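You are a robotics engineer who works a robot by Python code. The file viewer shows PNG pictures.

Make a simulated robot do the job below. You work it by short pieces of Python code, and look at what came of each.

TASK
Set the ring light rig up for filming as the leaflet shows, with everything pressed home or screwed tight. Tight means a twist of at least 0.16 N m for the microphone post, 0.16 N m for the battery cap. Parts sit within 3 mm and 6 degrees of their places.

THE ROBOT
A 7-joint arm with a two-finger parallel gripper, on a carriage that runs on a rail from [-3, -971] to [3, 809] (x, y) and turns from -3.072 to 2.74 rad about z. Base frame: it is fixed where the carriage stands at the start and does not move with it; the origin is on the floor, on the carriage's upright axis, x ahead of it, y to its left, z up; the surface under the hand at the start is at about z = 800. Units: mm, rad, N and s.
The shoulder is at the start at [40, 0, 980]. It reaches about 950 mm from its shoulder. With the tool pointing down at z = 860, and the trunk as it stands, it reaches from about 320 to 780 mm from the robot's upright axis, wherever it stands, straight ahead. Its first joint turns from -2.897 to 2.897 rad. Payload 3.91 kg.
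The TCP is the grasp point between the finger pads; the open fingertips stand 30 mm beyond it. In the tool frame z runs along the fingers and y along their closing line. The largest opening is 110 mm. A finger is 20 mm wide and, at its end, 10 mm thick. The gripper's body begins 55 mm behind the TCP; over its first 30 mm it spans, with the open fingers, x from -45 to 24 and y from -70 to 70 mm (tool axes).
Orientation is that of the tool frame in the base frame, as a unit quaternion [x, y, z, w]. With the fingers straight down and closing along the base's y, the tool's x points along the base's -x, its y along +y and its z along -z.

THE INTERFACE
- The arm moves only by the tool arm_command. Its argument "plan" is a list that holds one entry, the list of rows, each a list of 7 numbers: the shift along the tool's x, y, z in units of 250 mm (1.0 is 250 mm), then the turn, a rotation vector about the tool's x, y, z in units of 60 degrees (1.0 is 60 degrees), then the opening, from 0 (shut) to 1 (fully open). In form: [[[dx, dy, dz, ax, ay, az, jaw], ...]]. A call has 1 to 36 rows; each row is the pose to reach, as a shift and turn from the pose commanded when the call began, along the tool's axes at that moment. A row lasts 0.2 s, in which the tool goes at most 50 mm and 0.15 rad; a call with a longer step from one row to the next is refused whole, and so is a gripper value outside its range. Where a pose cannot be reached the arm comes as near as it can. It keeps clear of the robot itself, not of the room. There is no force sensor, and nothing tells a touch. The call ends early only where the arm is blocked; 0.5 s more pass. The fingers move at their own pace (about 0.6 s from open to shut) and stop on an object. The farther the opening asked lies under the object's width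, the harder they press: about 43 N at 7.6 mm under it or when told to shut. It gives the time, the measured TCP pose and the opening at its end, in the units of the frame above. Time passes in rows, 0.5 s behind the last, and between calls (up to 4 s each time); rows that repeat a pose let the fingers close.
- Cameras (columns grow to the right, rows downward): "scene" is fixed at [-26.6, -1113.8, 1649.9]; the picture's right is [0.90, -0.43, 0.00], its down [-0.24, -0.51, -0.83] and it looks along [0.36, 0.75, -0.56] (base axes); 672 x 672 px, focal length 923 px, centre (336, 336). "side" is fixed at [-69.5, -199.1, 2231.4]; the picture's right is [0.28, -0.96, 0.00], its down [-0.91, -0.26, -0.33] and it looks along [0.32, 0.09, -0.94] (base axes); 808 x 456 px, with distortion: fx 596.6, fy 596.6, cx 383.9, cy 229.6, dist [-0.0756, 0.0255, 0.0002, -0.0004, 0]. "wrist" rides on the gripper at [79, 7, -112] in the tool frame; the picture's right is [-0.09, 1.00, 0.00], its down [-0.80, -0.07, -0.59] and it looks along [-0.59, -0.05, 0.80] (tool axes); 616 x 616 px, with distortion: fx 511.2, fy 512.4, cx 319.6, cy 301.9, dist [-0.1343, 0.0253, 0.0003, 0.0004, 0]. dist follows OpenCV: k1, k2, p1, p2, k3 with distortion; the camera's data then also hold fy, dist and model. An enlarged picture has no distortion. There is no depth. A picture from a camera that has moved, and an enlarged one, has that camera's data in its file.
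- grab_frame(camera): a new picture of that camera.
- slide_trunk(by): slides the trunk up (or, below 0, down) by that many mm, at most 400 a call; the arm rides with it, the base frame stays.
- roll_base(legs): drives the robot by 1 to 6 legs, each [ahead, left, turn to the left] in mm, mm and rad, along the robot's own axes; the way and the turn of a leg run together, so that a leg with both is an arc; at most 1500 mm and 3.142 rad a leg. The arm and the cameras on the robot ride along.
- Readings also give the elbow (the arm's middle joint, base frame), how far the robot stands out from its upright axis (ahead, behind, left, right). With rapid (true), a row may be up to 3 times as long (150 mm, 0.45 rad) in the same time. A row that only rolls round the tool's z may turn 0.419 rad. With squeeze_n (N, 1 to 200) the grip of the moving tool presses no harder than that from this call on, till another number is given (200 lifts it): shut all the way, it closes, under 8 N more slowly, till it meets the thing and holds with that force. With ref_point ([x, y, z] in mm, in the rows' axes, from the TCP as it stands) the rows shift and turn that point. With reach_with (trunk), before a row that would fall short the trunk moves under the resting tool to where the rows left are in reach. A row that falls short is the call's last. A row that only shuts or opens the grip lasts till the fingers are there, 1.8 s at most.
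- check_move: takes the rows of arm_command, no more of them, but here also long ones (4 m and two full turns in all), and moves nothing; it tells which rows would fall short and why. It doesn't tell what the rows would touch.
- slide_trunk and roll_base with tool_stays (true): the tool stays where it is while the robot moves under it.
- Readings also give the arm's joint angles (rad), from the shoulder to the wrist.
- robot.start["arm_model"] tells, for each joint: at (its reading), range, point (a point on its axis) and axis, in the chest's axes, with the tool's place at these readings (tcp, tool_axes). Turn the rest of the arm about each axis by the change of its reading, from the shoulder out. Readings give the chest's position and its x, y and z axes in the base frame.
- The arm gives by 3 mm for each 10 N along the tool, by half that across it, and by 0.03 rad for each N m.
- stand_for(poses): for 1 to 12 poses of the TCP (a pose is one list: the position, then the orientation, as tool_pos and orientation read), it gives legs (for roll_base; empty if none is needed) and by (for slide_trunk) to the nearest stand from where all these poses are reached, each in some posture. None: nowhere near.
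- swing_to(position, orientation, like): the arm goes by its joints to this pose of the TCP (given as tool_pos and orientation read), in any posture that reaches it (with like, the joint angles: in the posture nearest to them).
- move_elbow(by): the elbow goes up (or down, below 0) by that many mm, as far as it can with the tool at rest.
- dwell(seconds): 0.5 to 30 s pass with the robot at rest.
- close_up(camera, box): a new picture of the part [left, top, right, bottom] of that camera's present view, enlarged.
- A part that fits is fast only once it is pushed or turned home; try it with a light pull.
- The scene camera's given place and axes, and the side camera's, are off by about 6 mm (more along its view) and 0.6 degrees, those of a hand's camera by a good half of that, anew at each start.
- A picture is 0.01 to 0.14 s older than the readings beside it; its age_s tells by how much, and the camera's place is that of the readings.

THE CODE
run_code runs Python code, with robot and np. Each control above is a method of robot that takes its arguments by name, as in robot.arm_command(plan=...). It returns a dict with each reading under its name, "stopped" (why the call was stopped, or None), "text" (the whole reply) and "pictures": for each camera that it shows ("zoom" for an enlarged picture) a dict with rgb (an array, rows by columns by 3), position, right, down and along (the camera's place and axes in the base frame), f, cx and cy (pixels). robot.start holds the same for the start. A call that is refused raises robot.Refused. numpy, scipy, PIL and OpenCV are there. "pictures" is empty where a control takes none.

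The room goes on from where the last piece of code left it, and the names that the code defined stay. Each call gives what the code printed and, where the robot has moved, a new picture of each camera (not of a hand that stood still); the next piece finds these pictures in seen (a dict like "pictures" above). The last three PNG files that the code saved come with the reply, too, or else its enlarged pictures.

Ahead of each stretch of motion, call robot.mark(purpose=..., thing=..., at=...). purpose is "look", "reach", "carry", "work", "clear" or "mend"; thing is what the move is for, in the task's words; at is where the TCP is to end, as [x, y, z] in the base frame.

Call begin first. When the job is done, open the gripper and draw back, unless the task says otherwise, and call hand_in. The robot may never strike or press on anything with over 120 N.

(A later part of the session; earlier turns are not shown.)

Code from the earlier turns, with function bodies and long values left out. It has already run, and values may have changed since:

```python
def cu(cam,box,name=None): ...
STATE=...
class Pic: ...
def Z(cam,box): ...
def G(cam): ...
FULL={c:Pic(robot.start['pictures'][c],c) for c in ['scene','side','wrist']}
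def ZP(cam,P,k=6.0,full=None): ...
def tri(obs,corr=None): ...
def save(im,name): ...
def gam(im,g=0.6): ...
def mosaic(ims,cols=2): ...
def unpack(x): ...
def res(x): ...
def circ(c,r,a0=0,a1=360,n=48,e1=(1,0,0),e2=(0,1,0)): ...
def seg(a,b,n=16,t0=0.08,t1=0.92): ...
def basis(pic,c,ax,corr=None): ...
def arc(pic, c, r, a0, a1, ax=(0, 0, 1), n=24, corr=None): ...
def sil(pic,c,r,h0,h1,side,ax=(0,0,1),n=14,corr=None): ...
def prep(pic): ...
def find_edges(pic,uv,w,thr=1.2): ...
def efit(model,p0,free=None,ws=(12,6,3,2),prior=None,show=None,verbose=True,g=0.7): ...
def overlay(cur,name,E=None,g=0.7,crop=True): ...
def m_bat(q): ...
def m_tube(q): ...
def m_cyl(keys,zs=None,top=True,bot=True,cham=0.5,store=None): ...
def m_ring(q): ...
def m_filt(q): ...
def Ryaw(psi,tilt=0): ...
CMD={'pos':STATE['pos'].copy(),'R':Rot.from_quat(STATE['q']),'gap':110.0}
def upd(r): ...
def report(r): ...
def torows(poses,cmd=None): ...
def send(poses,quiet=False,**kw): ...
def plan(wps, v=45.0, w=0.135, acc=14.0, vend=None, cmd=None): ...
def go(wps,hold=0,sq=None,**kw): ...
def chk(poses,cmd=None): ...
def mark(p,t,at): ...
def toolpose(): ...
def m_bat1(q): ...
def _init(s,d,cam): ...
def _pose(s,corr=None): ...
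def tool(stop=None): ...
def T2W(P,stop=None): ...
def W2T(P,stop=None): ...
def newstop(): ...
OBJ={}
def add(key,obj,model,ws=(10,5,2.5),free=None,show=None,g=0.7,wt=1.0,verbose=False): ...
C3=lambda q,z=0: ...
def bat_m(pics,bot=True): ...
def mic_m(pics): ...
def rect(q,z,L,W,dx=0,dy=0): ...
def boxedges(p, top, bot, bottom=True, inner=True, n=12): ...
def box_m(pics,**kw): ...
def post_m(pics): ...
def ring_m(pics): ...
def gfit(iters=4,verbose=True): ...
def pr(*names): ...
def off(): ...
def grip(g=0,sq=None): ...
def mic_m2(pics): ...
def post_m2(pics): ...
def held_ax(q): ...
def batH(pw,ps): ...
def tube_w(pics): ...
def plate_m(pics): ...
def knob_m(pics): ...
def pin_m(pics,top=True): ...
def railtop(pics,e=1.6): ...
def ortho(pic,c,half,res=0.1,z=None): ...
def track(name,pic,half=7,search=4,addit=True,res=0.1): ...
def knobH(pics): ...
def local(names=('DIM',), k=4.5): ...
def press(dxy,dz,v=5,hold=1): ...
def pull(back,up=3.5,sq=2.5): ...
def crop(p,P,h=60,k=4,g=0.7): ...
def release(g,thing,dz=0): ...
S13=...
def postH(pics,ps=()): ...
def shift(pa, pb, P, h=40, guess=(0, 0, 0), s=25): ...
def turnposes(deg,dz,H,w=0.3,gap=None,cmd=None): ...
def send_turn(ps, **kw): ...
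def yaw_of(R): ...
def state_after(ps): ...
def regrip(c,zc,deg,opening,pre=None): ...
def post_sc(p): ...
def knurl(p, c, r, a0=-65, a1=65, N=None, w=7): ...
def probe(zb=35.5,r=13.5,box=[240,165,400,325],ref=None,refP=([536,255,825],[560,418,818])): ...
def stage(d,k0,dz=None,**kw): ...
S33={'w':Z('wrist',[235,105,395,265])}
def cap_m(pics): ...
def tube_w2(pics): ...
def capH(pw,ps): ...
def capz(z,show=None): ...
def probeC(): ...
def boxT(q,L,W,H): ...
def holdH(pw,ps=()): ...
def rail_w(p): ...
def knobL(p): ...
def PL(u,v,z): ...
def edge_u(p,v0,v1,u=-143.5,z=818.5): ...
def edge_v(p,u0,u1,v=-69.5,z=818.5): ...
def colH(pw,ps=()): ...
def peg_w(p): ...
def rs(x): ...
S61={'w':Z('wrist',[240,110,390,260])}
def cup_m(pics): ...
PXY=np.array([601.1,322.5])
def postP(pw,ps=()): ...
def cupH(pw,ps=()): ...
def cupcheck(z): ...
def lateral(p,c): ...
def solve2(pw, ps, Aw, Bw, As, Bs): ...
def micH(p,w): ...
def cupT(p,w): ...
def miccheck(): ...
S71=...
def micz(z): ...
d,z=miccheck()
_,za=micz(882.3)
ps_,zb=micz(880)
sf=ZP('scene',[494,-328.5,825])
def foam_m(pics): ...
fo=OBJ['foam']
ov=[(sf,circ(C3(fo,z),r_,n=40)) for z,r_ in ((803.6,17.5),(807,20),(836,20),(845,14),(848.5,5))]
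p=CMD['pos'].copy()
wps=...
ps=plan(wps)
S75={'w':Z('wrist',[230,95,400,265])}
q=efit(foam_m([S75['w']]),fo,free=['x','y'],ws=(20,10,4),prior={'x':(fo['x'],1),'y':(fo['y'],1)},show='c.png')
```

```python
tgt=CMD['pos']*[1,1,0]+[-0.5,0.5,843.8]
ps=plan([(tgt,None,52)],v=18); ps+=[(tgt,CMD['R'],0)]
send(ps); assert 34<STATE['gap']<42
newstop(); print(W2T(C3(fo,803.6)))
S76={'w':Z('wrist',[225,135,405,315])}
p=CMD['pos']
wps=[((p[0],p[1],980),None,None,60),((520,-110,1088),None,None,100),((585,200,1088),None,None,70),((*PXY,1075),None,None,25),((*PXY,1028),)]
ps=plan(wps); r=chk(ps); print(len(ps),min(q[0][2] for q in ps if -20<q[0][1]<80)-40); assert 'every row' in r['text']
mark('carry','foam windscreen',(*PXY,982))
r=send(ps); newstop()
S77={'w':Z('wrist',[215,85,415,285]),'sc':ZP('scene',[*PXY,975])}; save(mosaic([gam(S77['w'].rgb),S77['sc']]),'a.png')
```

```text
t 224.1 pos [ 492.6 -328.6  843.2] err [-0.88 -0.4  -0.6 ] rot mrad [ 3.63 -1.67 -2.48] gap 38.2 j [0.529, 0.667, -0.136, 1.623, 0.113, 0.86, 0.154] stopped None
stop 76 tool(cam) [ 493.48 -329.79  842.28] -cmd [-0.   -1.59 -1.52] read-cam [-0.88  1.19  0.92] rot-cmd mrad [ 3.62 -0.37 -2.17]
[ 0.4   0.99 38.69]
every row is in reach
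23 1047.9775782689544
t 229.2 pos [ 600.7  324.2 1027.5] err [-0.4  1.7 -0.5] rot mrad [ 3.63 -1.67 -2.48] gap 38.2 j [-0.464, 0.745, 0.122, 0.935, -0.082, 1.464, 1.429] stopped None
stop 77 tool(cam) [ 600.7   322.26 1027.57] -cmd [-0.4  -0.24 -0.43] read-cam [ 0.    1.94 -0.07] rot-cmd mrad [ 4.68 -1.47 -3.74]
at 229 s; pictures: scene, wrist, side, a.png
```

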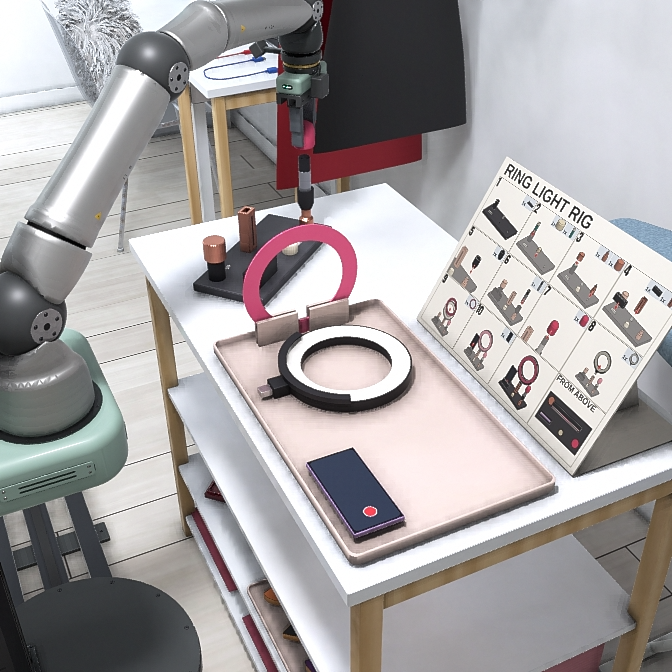

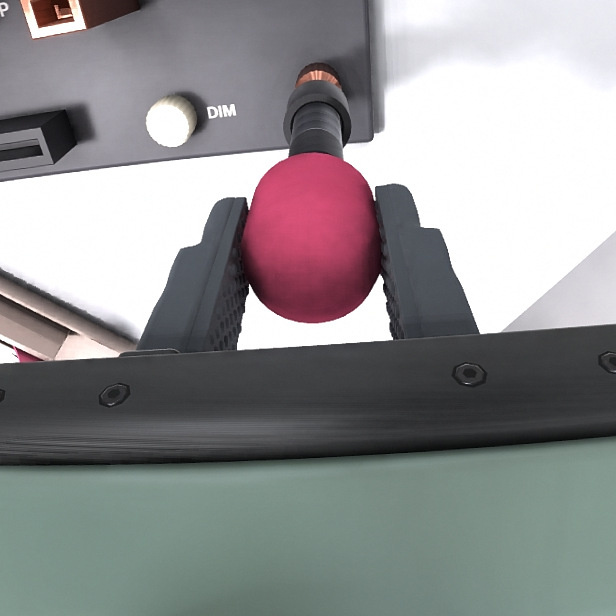

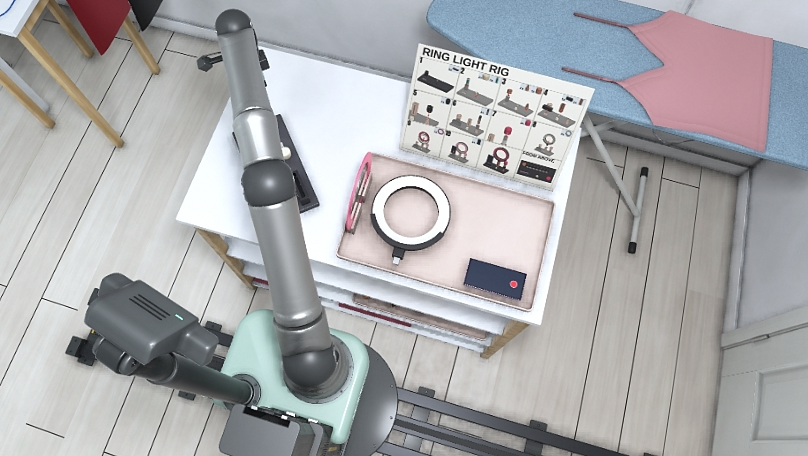

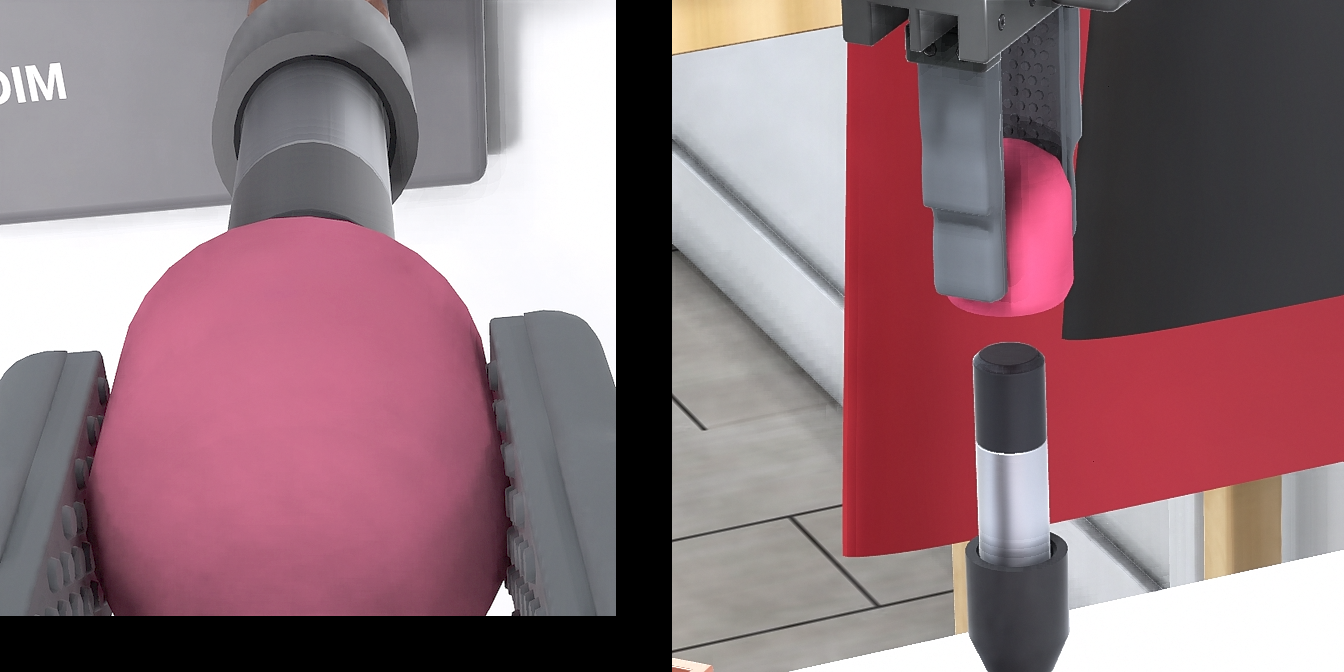

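```python
import inspect
save(mosaic([S77['w'].rgb,S77['sc'].rgb],2),'a.png')
```

```text
at 229 s; pictures: a.png
```

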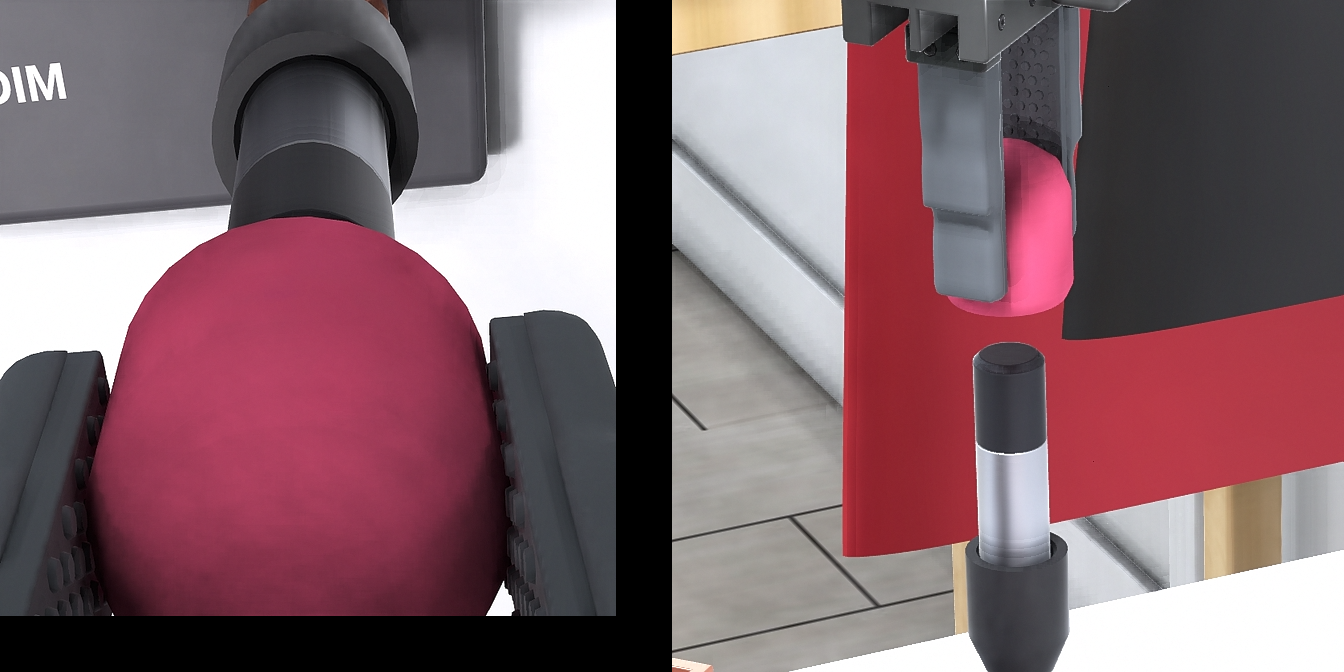

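```python
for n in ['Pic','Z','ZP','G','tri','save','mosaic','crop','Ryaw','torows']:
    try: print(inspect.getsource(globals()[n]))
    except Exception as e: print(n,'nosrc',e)
pw,ps=S77['w'],S77['sc']
Mw=efit(lambda q:[(pw,sil(pw,C3(q,0),10.95,925,960,s)) for s in(-1,1)]+[(pw,arc(pw,C3(q,941.6),10.95,-70,70))],dict(x=600.8,y=322.3),ws=(10,5,2)); c1=efit.cur
Ms=efit(lambda q:[(ps,sil(ps,C3(q,0),10.95,925,964,s)) for s in(-1,1)],dict(x=600.8,y=322.3),ws=(10,5,2),prior=dict(x=(600.8,2),y=(322.3,2))); c2=efit.cur
Fw=efit(lambda q:[(pw,sil(pw,C3(q,q['z']),20,4,14,s)) for s in(-1,1)]+[(pw,arc(pw,C3(q,q['z']+3.5),20,-60,60))],dict(x=600.8,y=322.3,z=989),ws=(16,8,3),prior=dict(z=(989,1))); c3=efit.cur
Fs=efit(lambda q:[(ps,sil(ps,C3(q,q['z']),20,4,28,1))]+[(ps,arc(ps,C3(q,q['z']+1.5),19,-30,70))],dict(x=600.8,y=322.3,z=989),ws=(10,5,2),prior=dict(x=(600.8,2),y=(322.3,2))); c4=efit.cur
overlay(c1+c2+c3+c4,'a.png')
print(solve2(pw,ps,C3(Fw,989),C3(Mw,960),C3(Fs,989),C3(Ms,960)))
print(T2W([0.4,0,38.7]))
```

```text
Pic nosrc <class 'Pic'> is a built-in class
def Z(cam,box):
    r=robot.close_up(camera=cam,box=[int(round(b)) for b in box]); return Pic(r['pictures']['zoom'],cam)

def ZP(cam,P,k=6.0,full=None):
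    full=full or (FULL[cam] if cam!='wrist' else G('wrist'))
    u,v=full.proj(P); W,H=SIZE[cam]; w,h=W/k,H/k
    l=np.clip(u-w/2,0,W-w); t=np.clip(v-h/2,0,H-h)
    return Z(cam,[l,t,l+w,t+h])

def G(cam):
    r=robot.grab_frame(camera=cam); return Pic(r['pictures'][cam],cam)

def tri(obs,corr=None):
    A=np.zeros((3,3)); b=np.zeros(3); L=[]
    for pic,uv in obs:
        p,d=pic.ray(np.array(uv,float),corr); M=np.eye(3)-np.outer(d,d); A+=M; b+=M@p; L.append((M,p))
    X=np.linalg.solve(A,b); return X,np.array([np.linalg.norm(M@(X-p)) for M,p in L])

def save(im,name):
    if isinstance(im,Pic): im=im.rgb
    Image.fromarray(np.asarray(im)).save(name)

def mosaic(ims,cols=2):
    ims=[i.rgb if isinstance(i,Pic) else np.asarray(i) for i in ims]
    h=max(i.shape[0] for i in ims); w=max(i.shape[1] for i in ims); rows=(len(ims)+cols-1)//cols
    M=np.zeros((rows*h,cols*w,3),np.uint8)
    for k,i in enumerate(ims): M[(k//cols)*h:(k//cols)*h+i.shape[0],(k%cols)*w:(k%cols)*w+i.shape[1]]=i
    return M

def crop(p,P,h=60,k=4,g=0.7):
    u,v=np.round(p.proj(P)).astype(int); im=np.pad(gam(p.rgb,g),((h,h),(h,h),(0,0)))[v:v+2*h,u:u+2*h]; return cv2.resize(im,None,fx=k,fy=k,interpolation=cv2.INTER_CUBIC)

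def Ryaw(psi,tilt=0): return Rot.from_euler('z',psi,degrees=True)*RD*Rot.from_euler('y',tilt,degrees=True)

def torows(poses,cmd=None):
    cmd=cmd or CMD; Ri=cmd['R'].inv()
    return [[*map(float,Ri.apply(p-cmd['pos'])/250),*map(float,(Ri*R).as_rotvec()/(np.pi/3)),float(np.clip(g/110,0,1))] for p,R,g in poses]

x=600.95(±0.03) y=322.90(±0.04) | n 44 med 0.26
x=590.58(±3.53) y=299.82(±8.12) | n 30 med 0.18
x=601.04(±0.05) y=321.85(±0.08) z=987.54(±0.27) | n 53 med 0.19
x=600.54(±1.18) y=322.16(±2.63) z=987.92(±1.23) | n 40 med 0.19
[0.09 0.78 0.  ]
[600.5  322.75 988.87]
at 229 s; pictures: a.png
```

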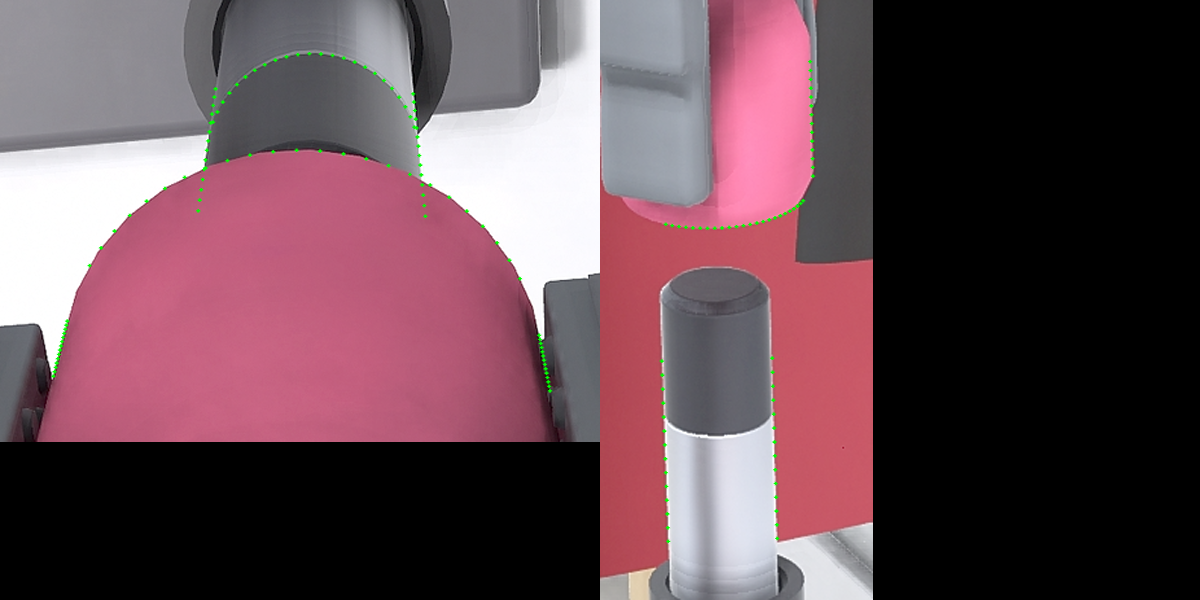

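```python
p=CMD['pos']+[0.1,0.7,-16]
mark('carry','foam windscreen',p+[0,0,-33])
go([(p,)],v=12,acc=8); newstop()
def foamchk(z):
    pw=ZP('wrist',T2W([0,0,38]),2.6,FULL['wrist']); ps=ZP('scene',[*PXY,960])
    Mw=efit(lambda q:[(pw,sil(pw,C3(q,0),10.95,925,950,s)) for s in(-1,1)]+[(pw,arc(pw,C3(q,941.6),10.95,-70,70))],dict(x=600.8,y=322.3),ws=(10,5,2)); c1=efit.cur
    l=lateral(ps,[*PXY,950]); c0=np.array([600.8,322.3,0])
    Ms=efit(lambda q:[(ps,sil(ps,c0+l*q['s'],10.95,925,955,s)) for s in(-1,1)],dict(s=0),ws=(10,5,2)); c2=efit.cur
    Fw=efit(lambda q:[(pw,sil(pw,C3(q,q['z']),20,4,12,s)) for s in(-1,1)]+[(pw,arc(pw,C3(q,q['z']+3.5),20,-60,60))],dict(x=600.8,y=322.3,z=z),ws=(16,8,3),prior=dict(z=(z,1))); c3=efit.cur
    Fs=efit(lambda q:[(ps,sil(ps,c0+l*q['s']+[0,0,q['z']],20,4,28,1))]+[(ps,arc(ps,c0+l*q['s']+[0,0,q['z']+1.5],19,-30,70))],dict(s=0,z=z),ws=(10,5,2)); c4=efit.cur
    overlay(c1+c2+c3+c4,'a.png')
    print('target-held',solve2(pw,ps,C3(Fw,z),C3(Mw,960),c0+l*Fs['s'],c0+l*Ms['s']), 'wrist only',C3(Mw)-C3(Fw))
    return pw,ps
S78=dict(zip(('w','sc'),foamchk(972)))
save(mosaic([S78['w'],S78['sc']],2),'b.png')
```

```text
3 rows
t 230.1 pos [ 602.6  323.1 1012.3] err [ 1.4 -0.1  0.3] rot mrad [ 2.65  0.98 -2.48] gap 38.2 j [-0.464, 0.749, 0.12, 0.976, -0.08, 1.422, 1.429] stopped None
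stop 78 tool(cam) [ 600.72  321.56 1011.91] -cmd [-0.48 -1.64 -0.09] read-cam [1.88 1.54 0.39] rot-cmd mrad [ 2.02 -0.84 -3.84]
x=600.56(±0.05) y=322.12(±0.04) | n 36 med 0.27
s=-0.41(±0.13) | n 28 med 0.52
x=601.06(±0.05) y=321.01(±0.09) z=971.72(±0.31) | n 53 med 0.13
s=0.51(±0.09) z=971.66(±0.09) | n 38 med 0.19
target-held [-0.52  1.13  0.  ] wrist only [-0.5   1.11  0.  ]
at 230 s; pictures: scene, wrist, side, a.png, b.png
```

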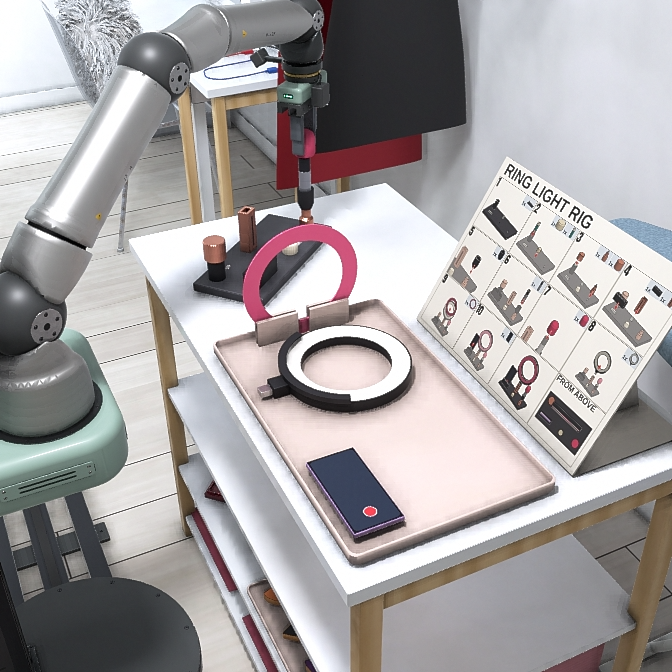

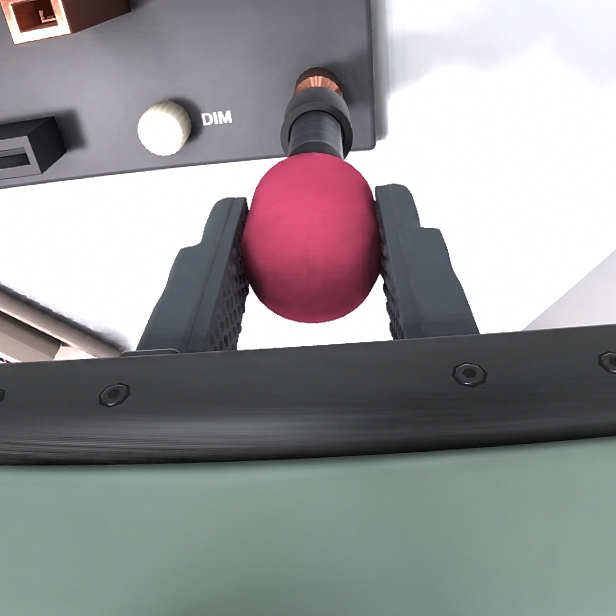

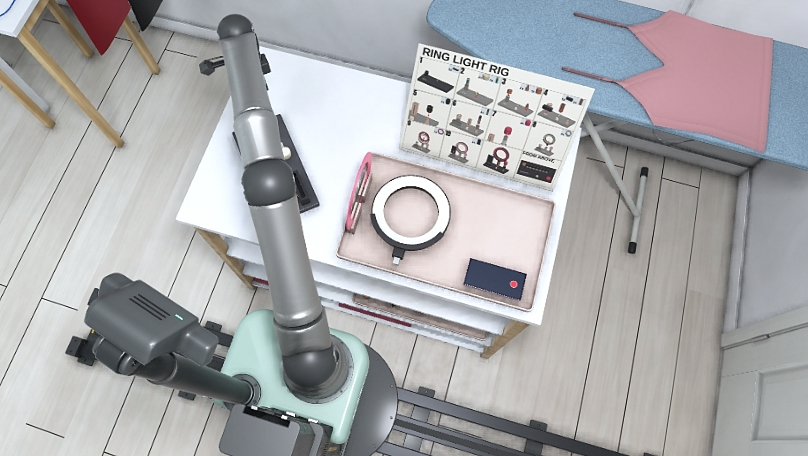

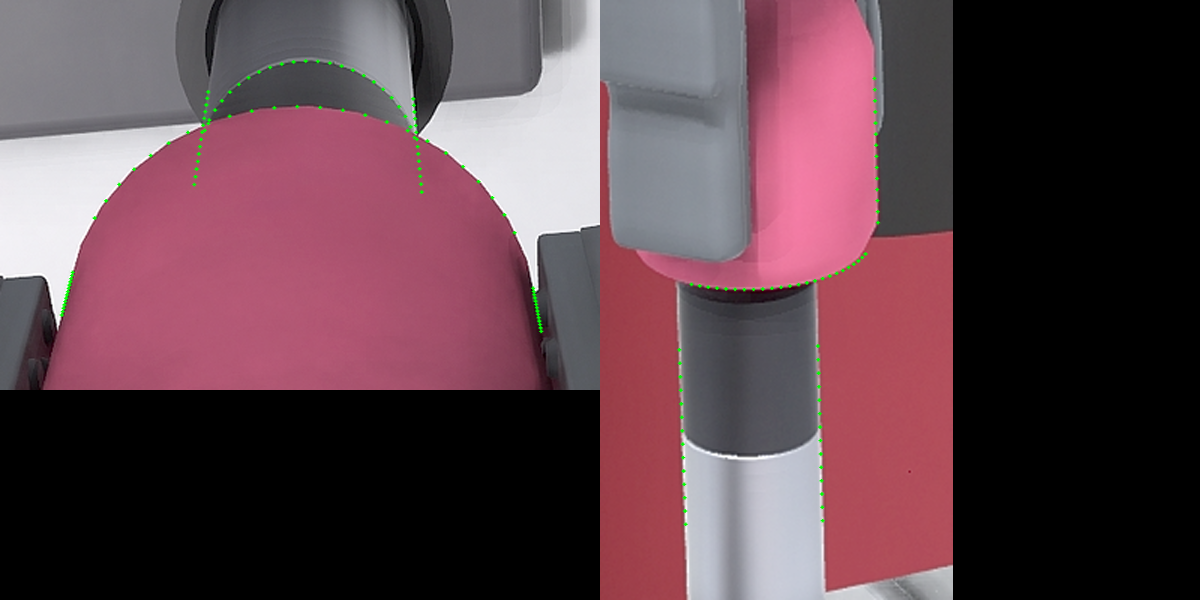

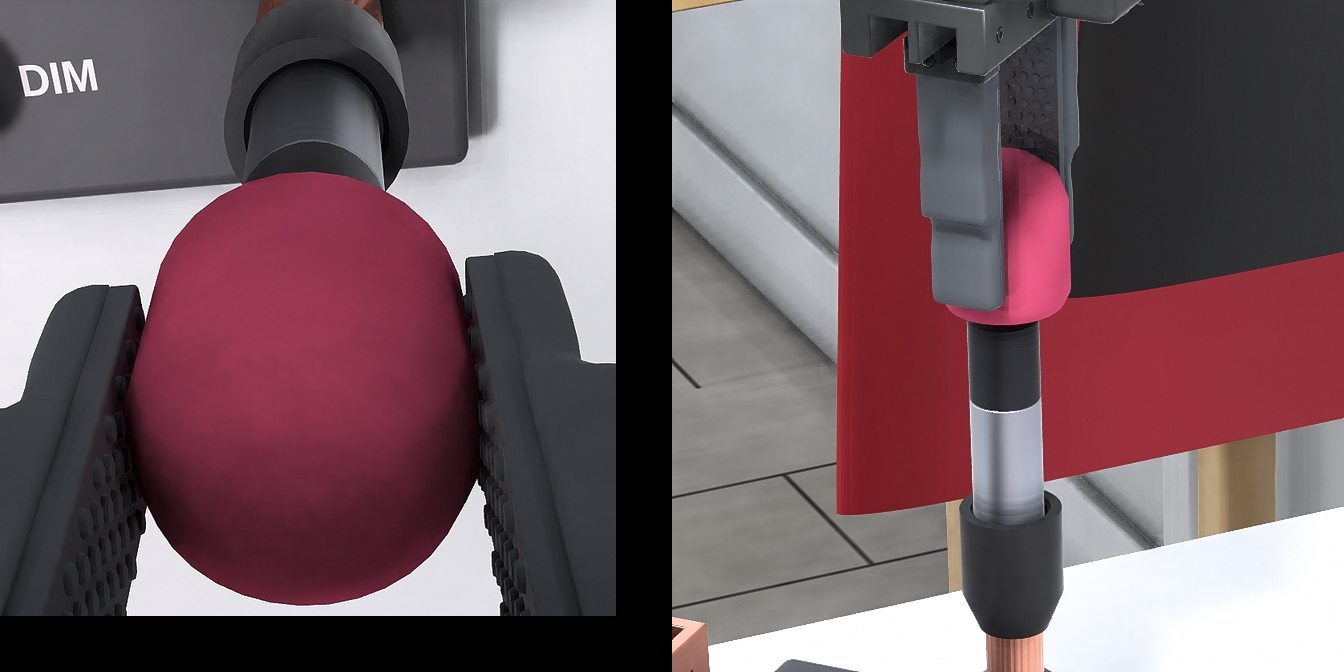

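```python
mark('work','foam windscreen',CMD['pos']+[-0.5,1.2,-30])
press((-0.5,1.2),30,v=6); newstop()
def foamz(z):
    ps=ZP('scene',[*PXY,950]); l=lateral(ps,[*PXY,950]); c0=np.array([600.8,322.3,0])
    Fs=efit(lambda q:[(ps,sil(ps,c0+l*q['s']+[0,0,q['z']],20,4,28,1))]+[(ps,arc(ps,c0+l*q['s']+[0,0,q['z']+1.5],19,-30,70))],dict(s=0,z=z),ws=(14,8,4,2)); 
    return ps,overlay(efit.cur,'c.png',crop=False)[0]
ps,ov=foamz(CMD['pos'][2]-40.3+1); print('expected if free',CMD['pos'][2]-40.3)
S79=dict(sc=ps,w=ZP('wrist',T2W([0,0,38]),2.6,FULL['wrist']))
save(mosaic([S79['w'],ps],2),'b.png')
```

```text
t 231.9 pos [602.5 324.6 982.6] err [1.8 0.2 0.6] rot mrad [ 3.63 -1.67 -2.48] gap 38.2 j [-0.464, 0.759, 0.117, 1.037, -0.08, 1.347, 1.431] stopped None
stop 79 tool(cam) [601.4  322.44 982.88] -cmd [ 0.7  -1.96  0.88] read-cam [ 1.1   2.16 -0.28] rot-cmd mrad [ 2.11 -2.44 -2.3 ]
s=0.03(±0.09) z=941.99(±0.09) | n 38 med 0.19
expected if free 941.7
at 232 s; pictures: scene, wrist, side, c.png, b.png
```

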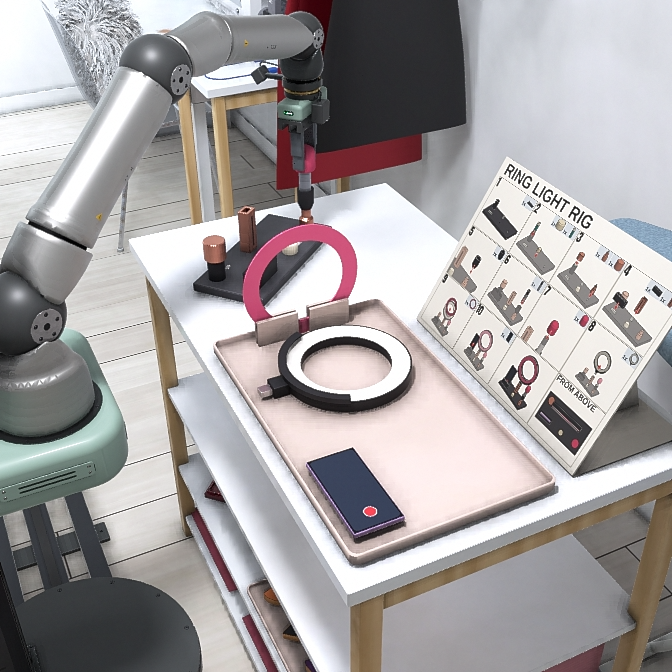

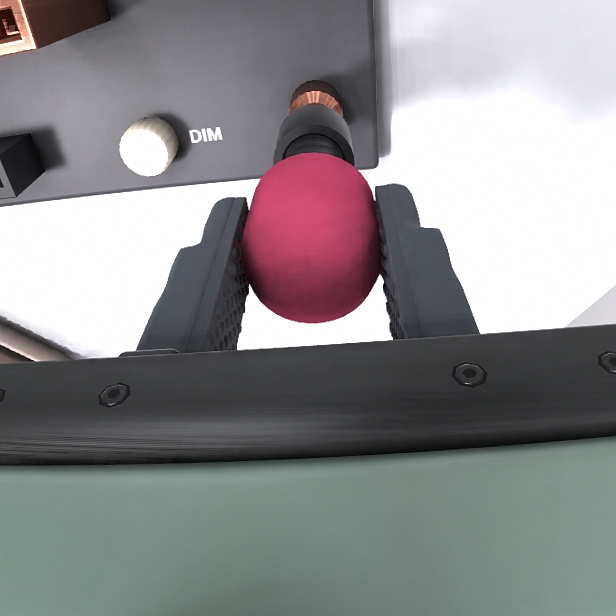

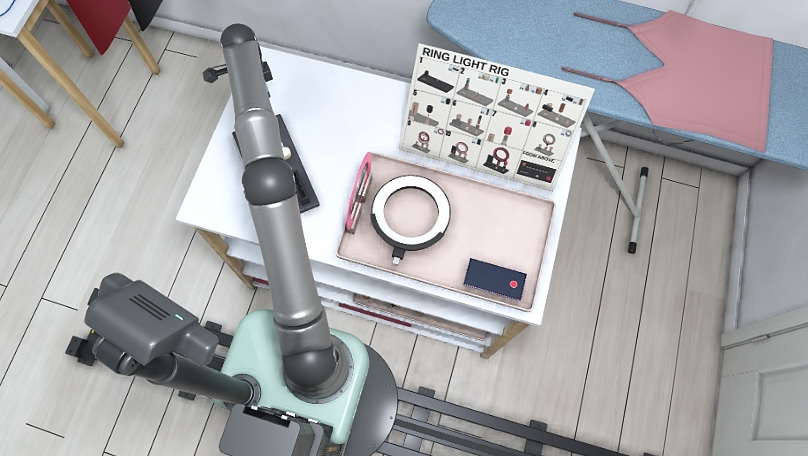

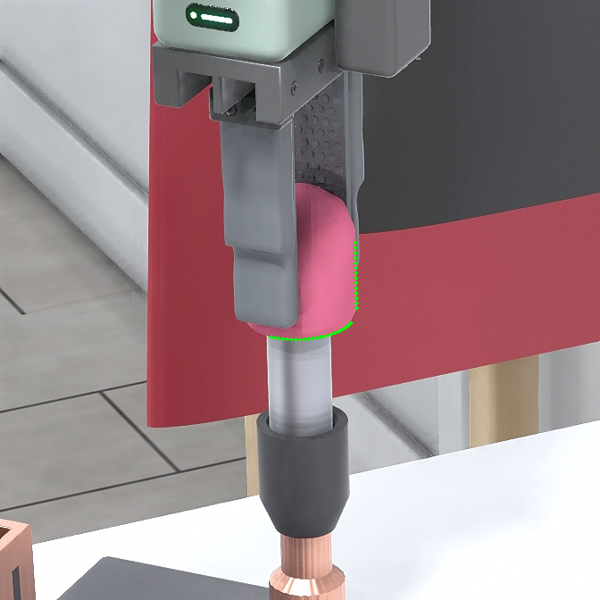

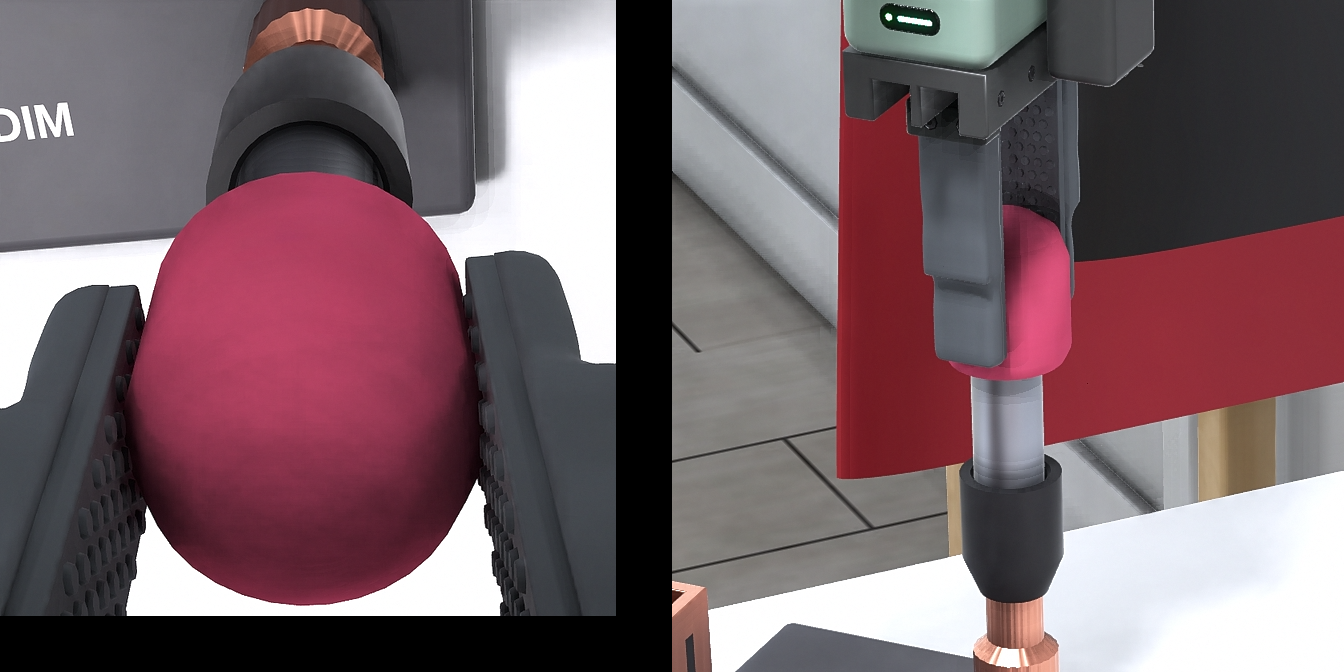

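```python
mark('work','foam windscreen',CMD['pos']+[0,0,-8])
press((0,0),8,v=4); newstop()
ps,ov=foamz(CMD['pos'][2]-40.3+4); print('expected if free',CMD['pos'][2]-40.3)
S80=dict(sc=ps,w=ZP('wrist',T2W([0,0,38]),2.6,FULL['wrist']))
print('cup shift',shift(S79['sc'],ps,[*PXY,900],h=50))
```

```text
t 233.2 pos [601.  323.7 978.7] err [ 0.3 -0.7  4.7] rot mrad [ 4.47  0.15 -4.3 ] gap 38.2 j [-0.463, 0.761, 0.117, 1.045, -0.079, 1.339, 1.431] stopped None
stop 80 tool(cam) [600.23 322.88 978.35] -cmd [-0.47 -1.52  4.35] read-cam [0.77 0.82 0.35] rot-cmd mrad [ 4.95 -1.5  -1.82]
s=-0.31(±0.09) z=938.31(±0.09) | n 38 med 0.25
expected if free 933.7
cup shift (np.float64(0.07), np.float64(0.02), 0.99)
at 233 s; pictures: scene, wrist, side, c.png
```

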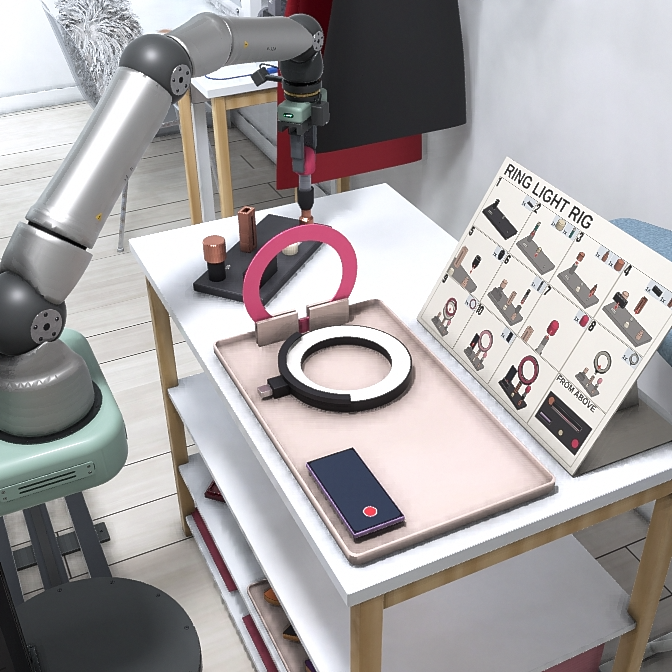

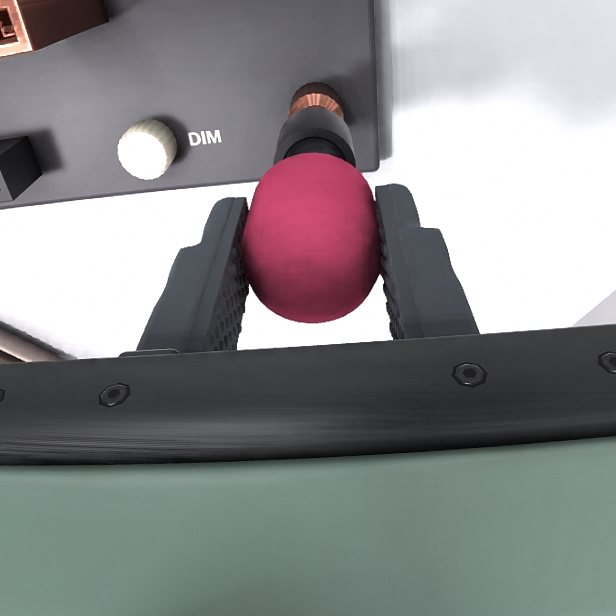

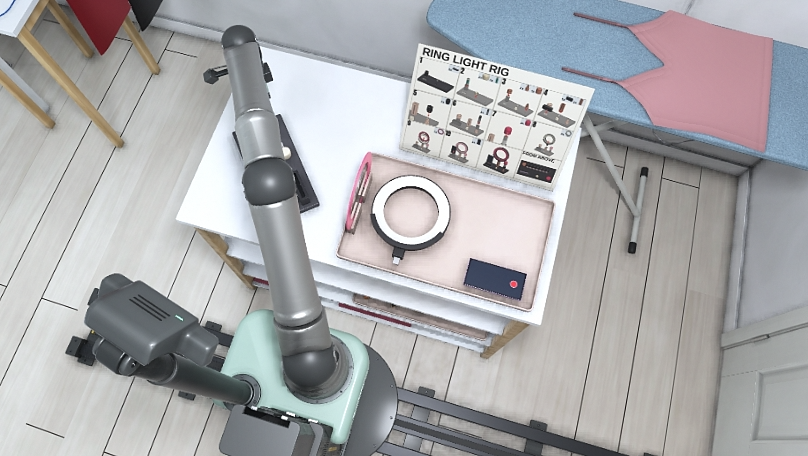

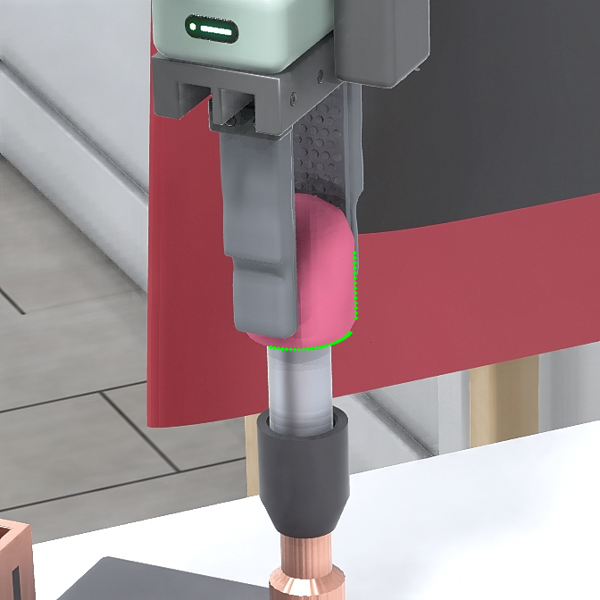

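```python
mark('work','foam windscreen',CMD['pos']+[0,0,-3.5])
p0=CMD['pos'].copy(); R=CMD['R']
send([(p0+[0,0,-2],R,0),(p0+[0,0,-3.5],R,0),(p0+[0,0,-3.5],R,0)]); 
ps,ov1=foamz(938)
ZHOME=p0[2]+4.4
mark('work','foam windscreen',[*p0[:2],ZHOME+10])
send([(np.r_[p0[:2],z],R,0) for z in (ZHOME-4,ZHOME,ZHOME+4,ZHOME+8,ZHOME+10)],squeeze_n=6); newstop()
ps2,ov2=foamz(948)
save(mosaic([ps,ps2],2),'b.png')
```

```text
t 233.9 pos [600.7 324.1 978.2] err [ 0.  -0.3  7.7] rot mrad [ 6.44 -5.16 -5.14] gap 38.2 j [-0.464, 0.757, 0.115, 1.052, -0.08, 1.33, 1.433] stopped None
s=-0.48(±0.09) z=938.04(±0.09) | n 38 med 0.23
t 235.2 pos [600.5 325.4 987.8] err [-0.2  1.  -0.6] rot mrad [-4.47 -0.15 -2.48] gap 38.5 j [-0.469, 0.757, 0.113, 1.023, -0.082, 1.365, 1.433] stopped None
stop 81 tool(cam) [600.18 324.68 988.55] -cmd [-0.52  0.28  0.15] read-cam [ 0.32  0.72 -0.75] rot-cmd mrad [-3.12 -0.98 -1.59]
s=-0.33(±0.09) z=948.00(±0.09) | n 38 med 0.23
at 235 s; pictures: scene, wrist, side, c.png, b.png
```

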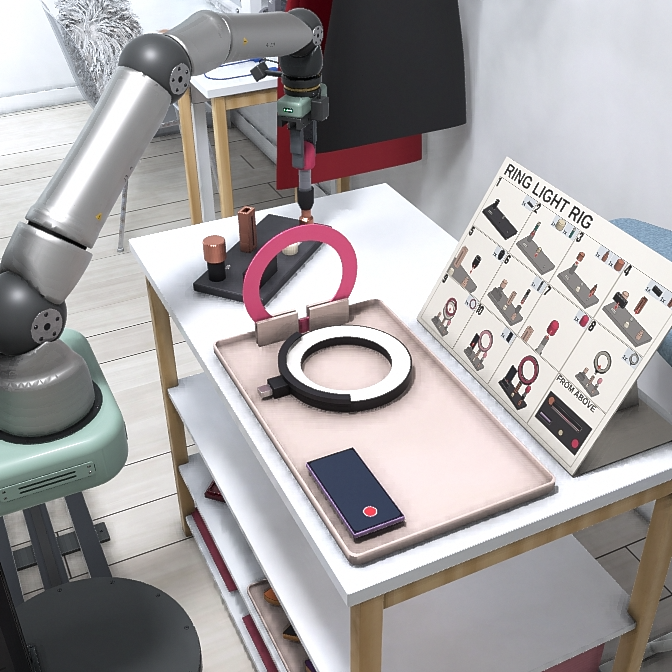

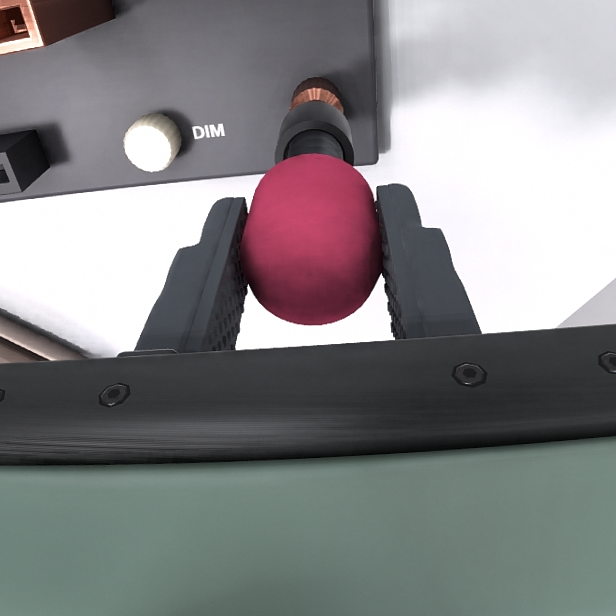

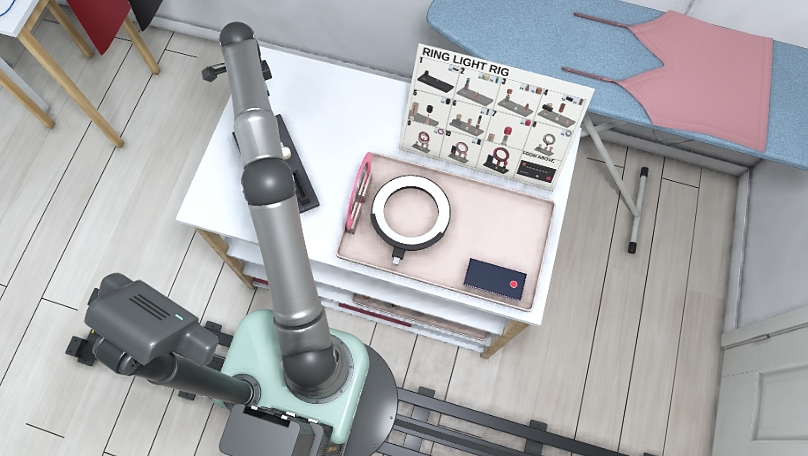

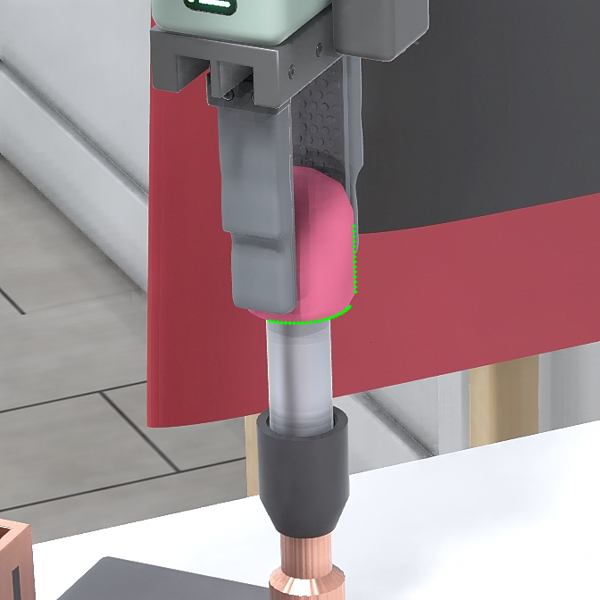

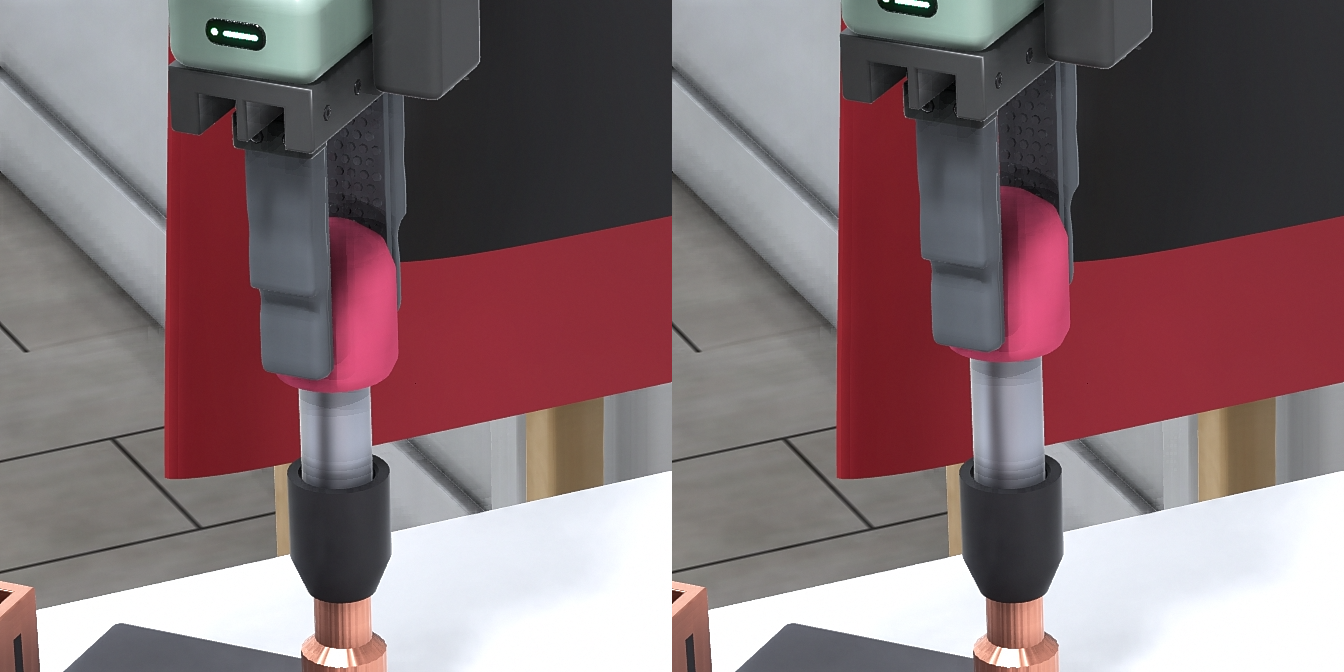

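```python
o=overlay([(ps2,arc(ps2,[600.8,322.2,941.6],10.95,-75,75))],'a.png')
print(ps2.proj(arc(ps2,[600.8,322.2,941.6],10.95,-75,75))[[0,12,23]])
mark('work','microphone with foam windscreen',[*p0[:2],ZHOME-7])
send([(np.r_[p0[:2],z],R,0) for z in (ZHOME+7,ZHOME+3,ZHOME,ZHOME-3,ZHOME-5.5,ZHOME-7,ZHOME-7)],squeeze_n=200); newstop()
ps3,ov3=foamz(938)
```

```text
[[299.87 364.24]
 [336.83 374.4 ]
 [368.98 362.41]]
t 236.7 pos [600.4 322.5 977.9] err [-0.3 -1.9  6.5] rot mrad [ 0.15 -4.47 -2.48] gap 37.7 j [-0.468, 0.759, 0.112, 1.051, -0.082, 1.332, 1.433] stopped None
stop 82 tool(cam) [600.34 322.37 978.26] -cmd [-0.36 -2.03  6.86] read-cam [ 0.06  0.13 -0.36] rot-cmd mrad [ 2.1  -4.16 -1.61]
s=-0.30(±0.09) z=938.18(±0.09) | n 38 med 0.22
at 237 s; pictures: scene, wrist, side, a.png, c.png
```

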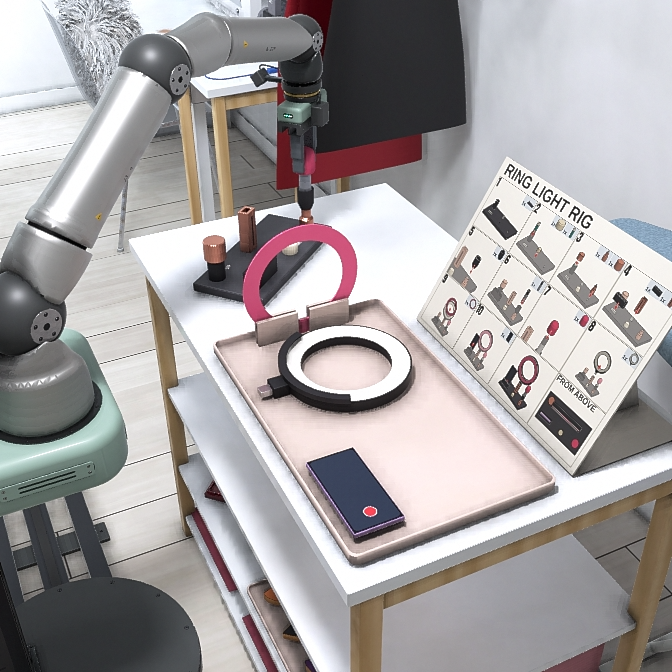

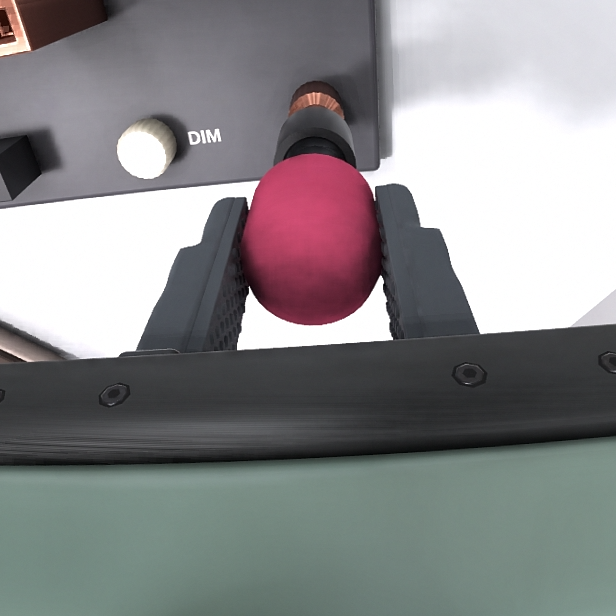

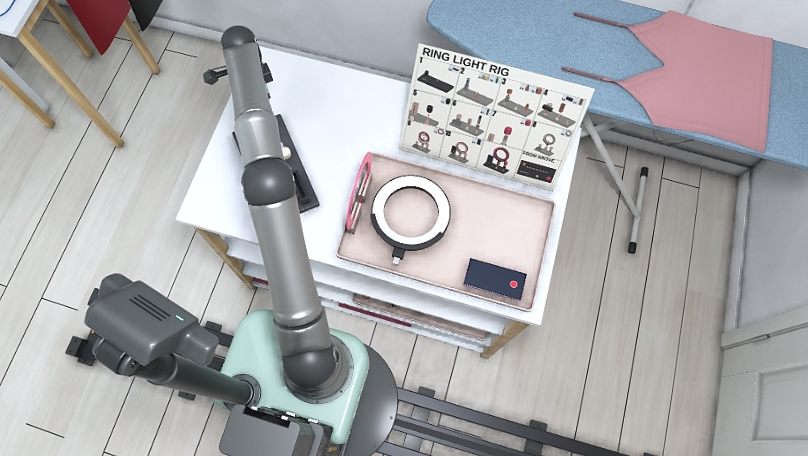

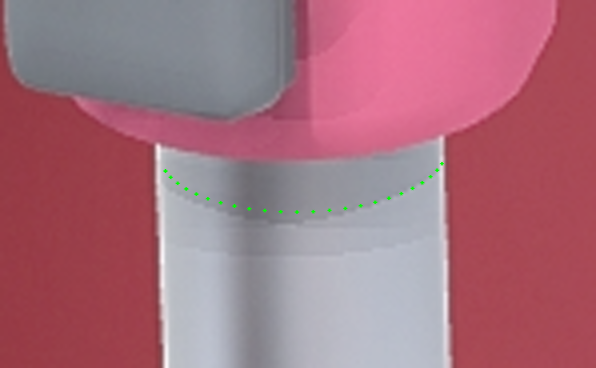

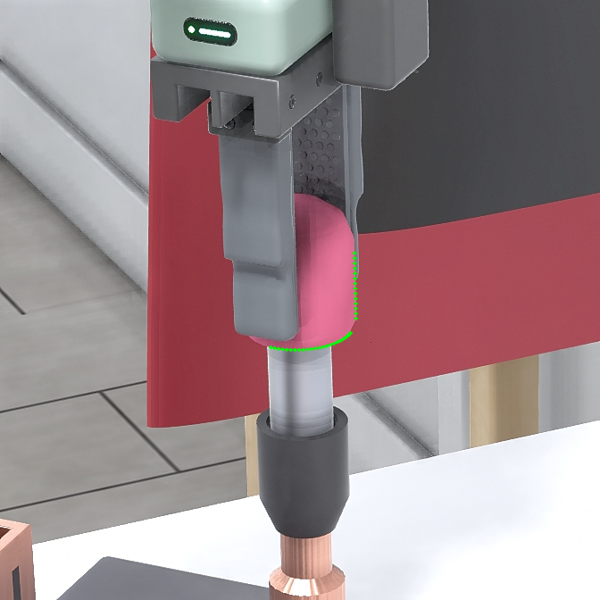

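```python
a=Z('scene',[570,335,630,395]); b=Z('scene',[418,285,478,345]); c=Z('scene',[452,318,512,378]); d=Z('scene',[490,352,560,422]); e=Z('scene',[528,380,600,452])
save(mosaic([a,b,c,d],2),'a.png'); 
r1=Z('scene',[250,300,420,470]); r2=Z('side',[335,145,465,275])
save(mosaic([r1,r2],2),'b.png'); save(e,'c.png')
```

```text
at 237 s; pictures: a.png, b.png, c.png
```

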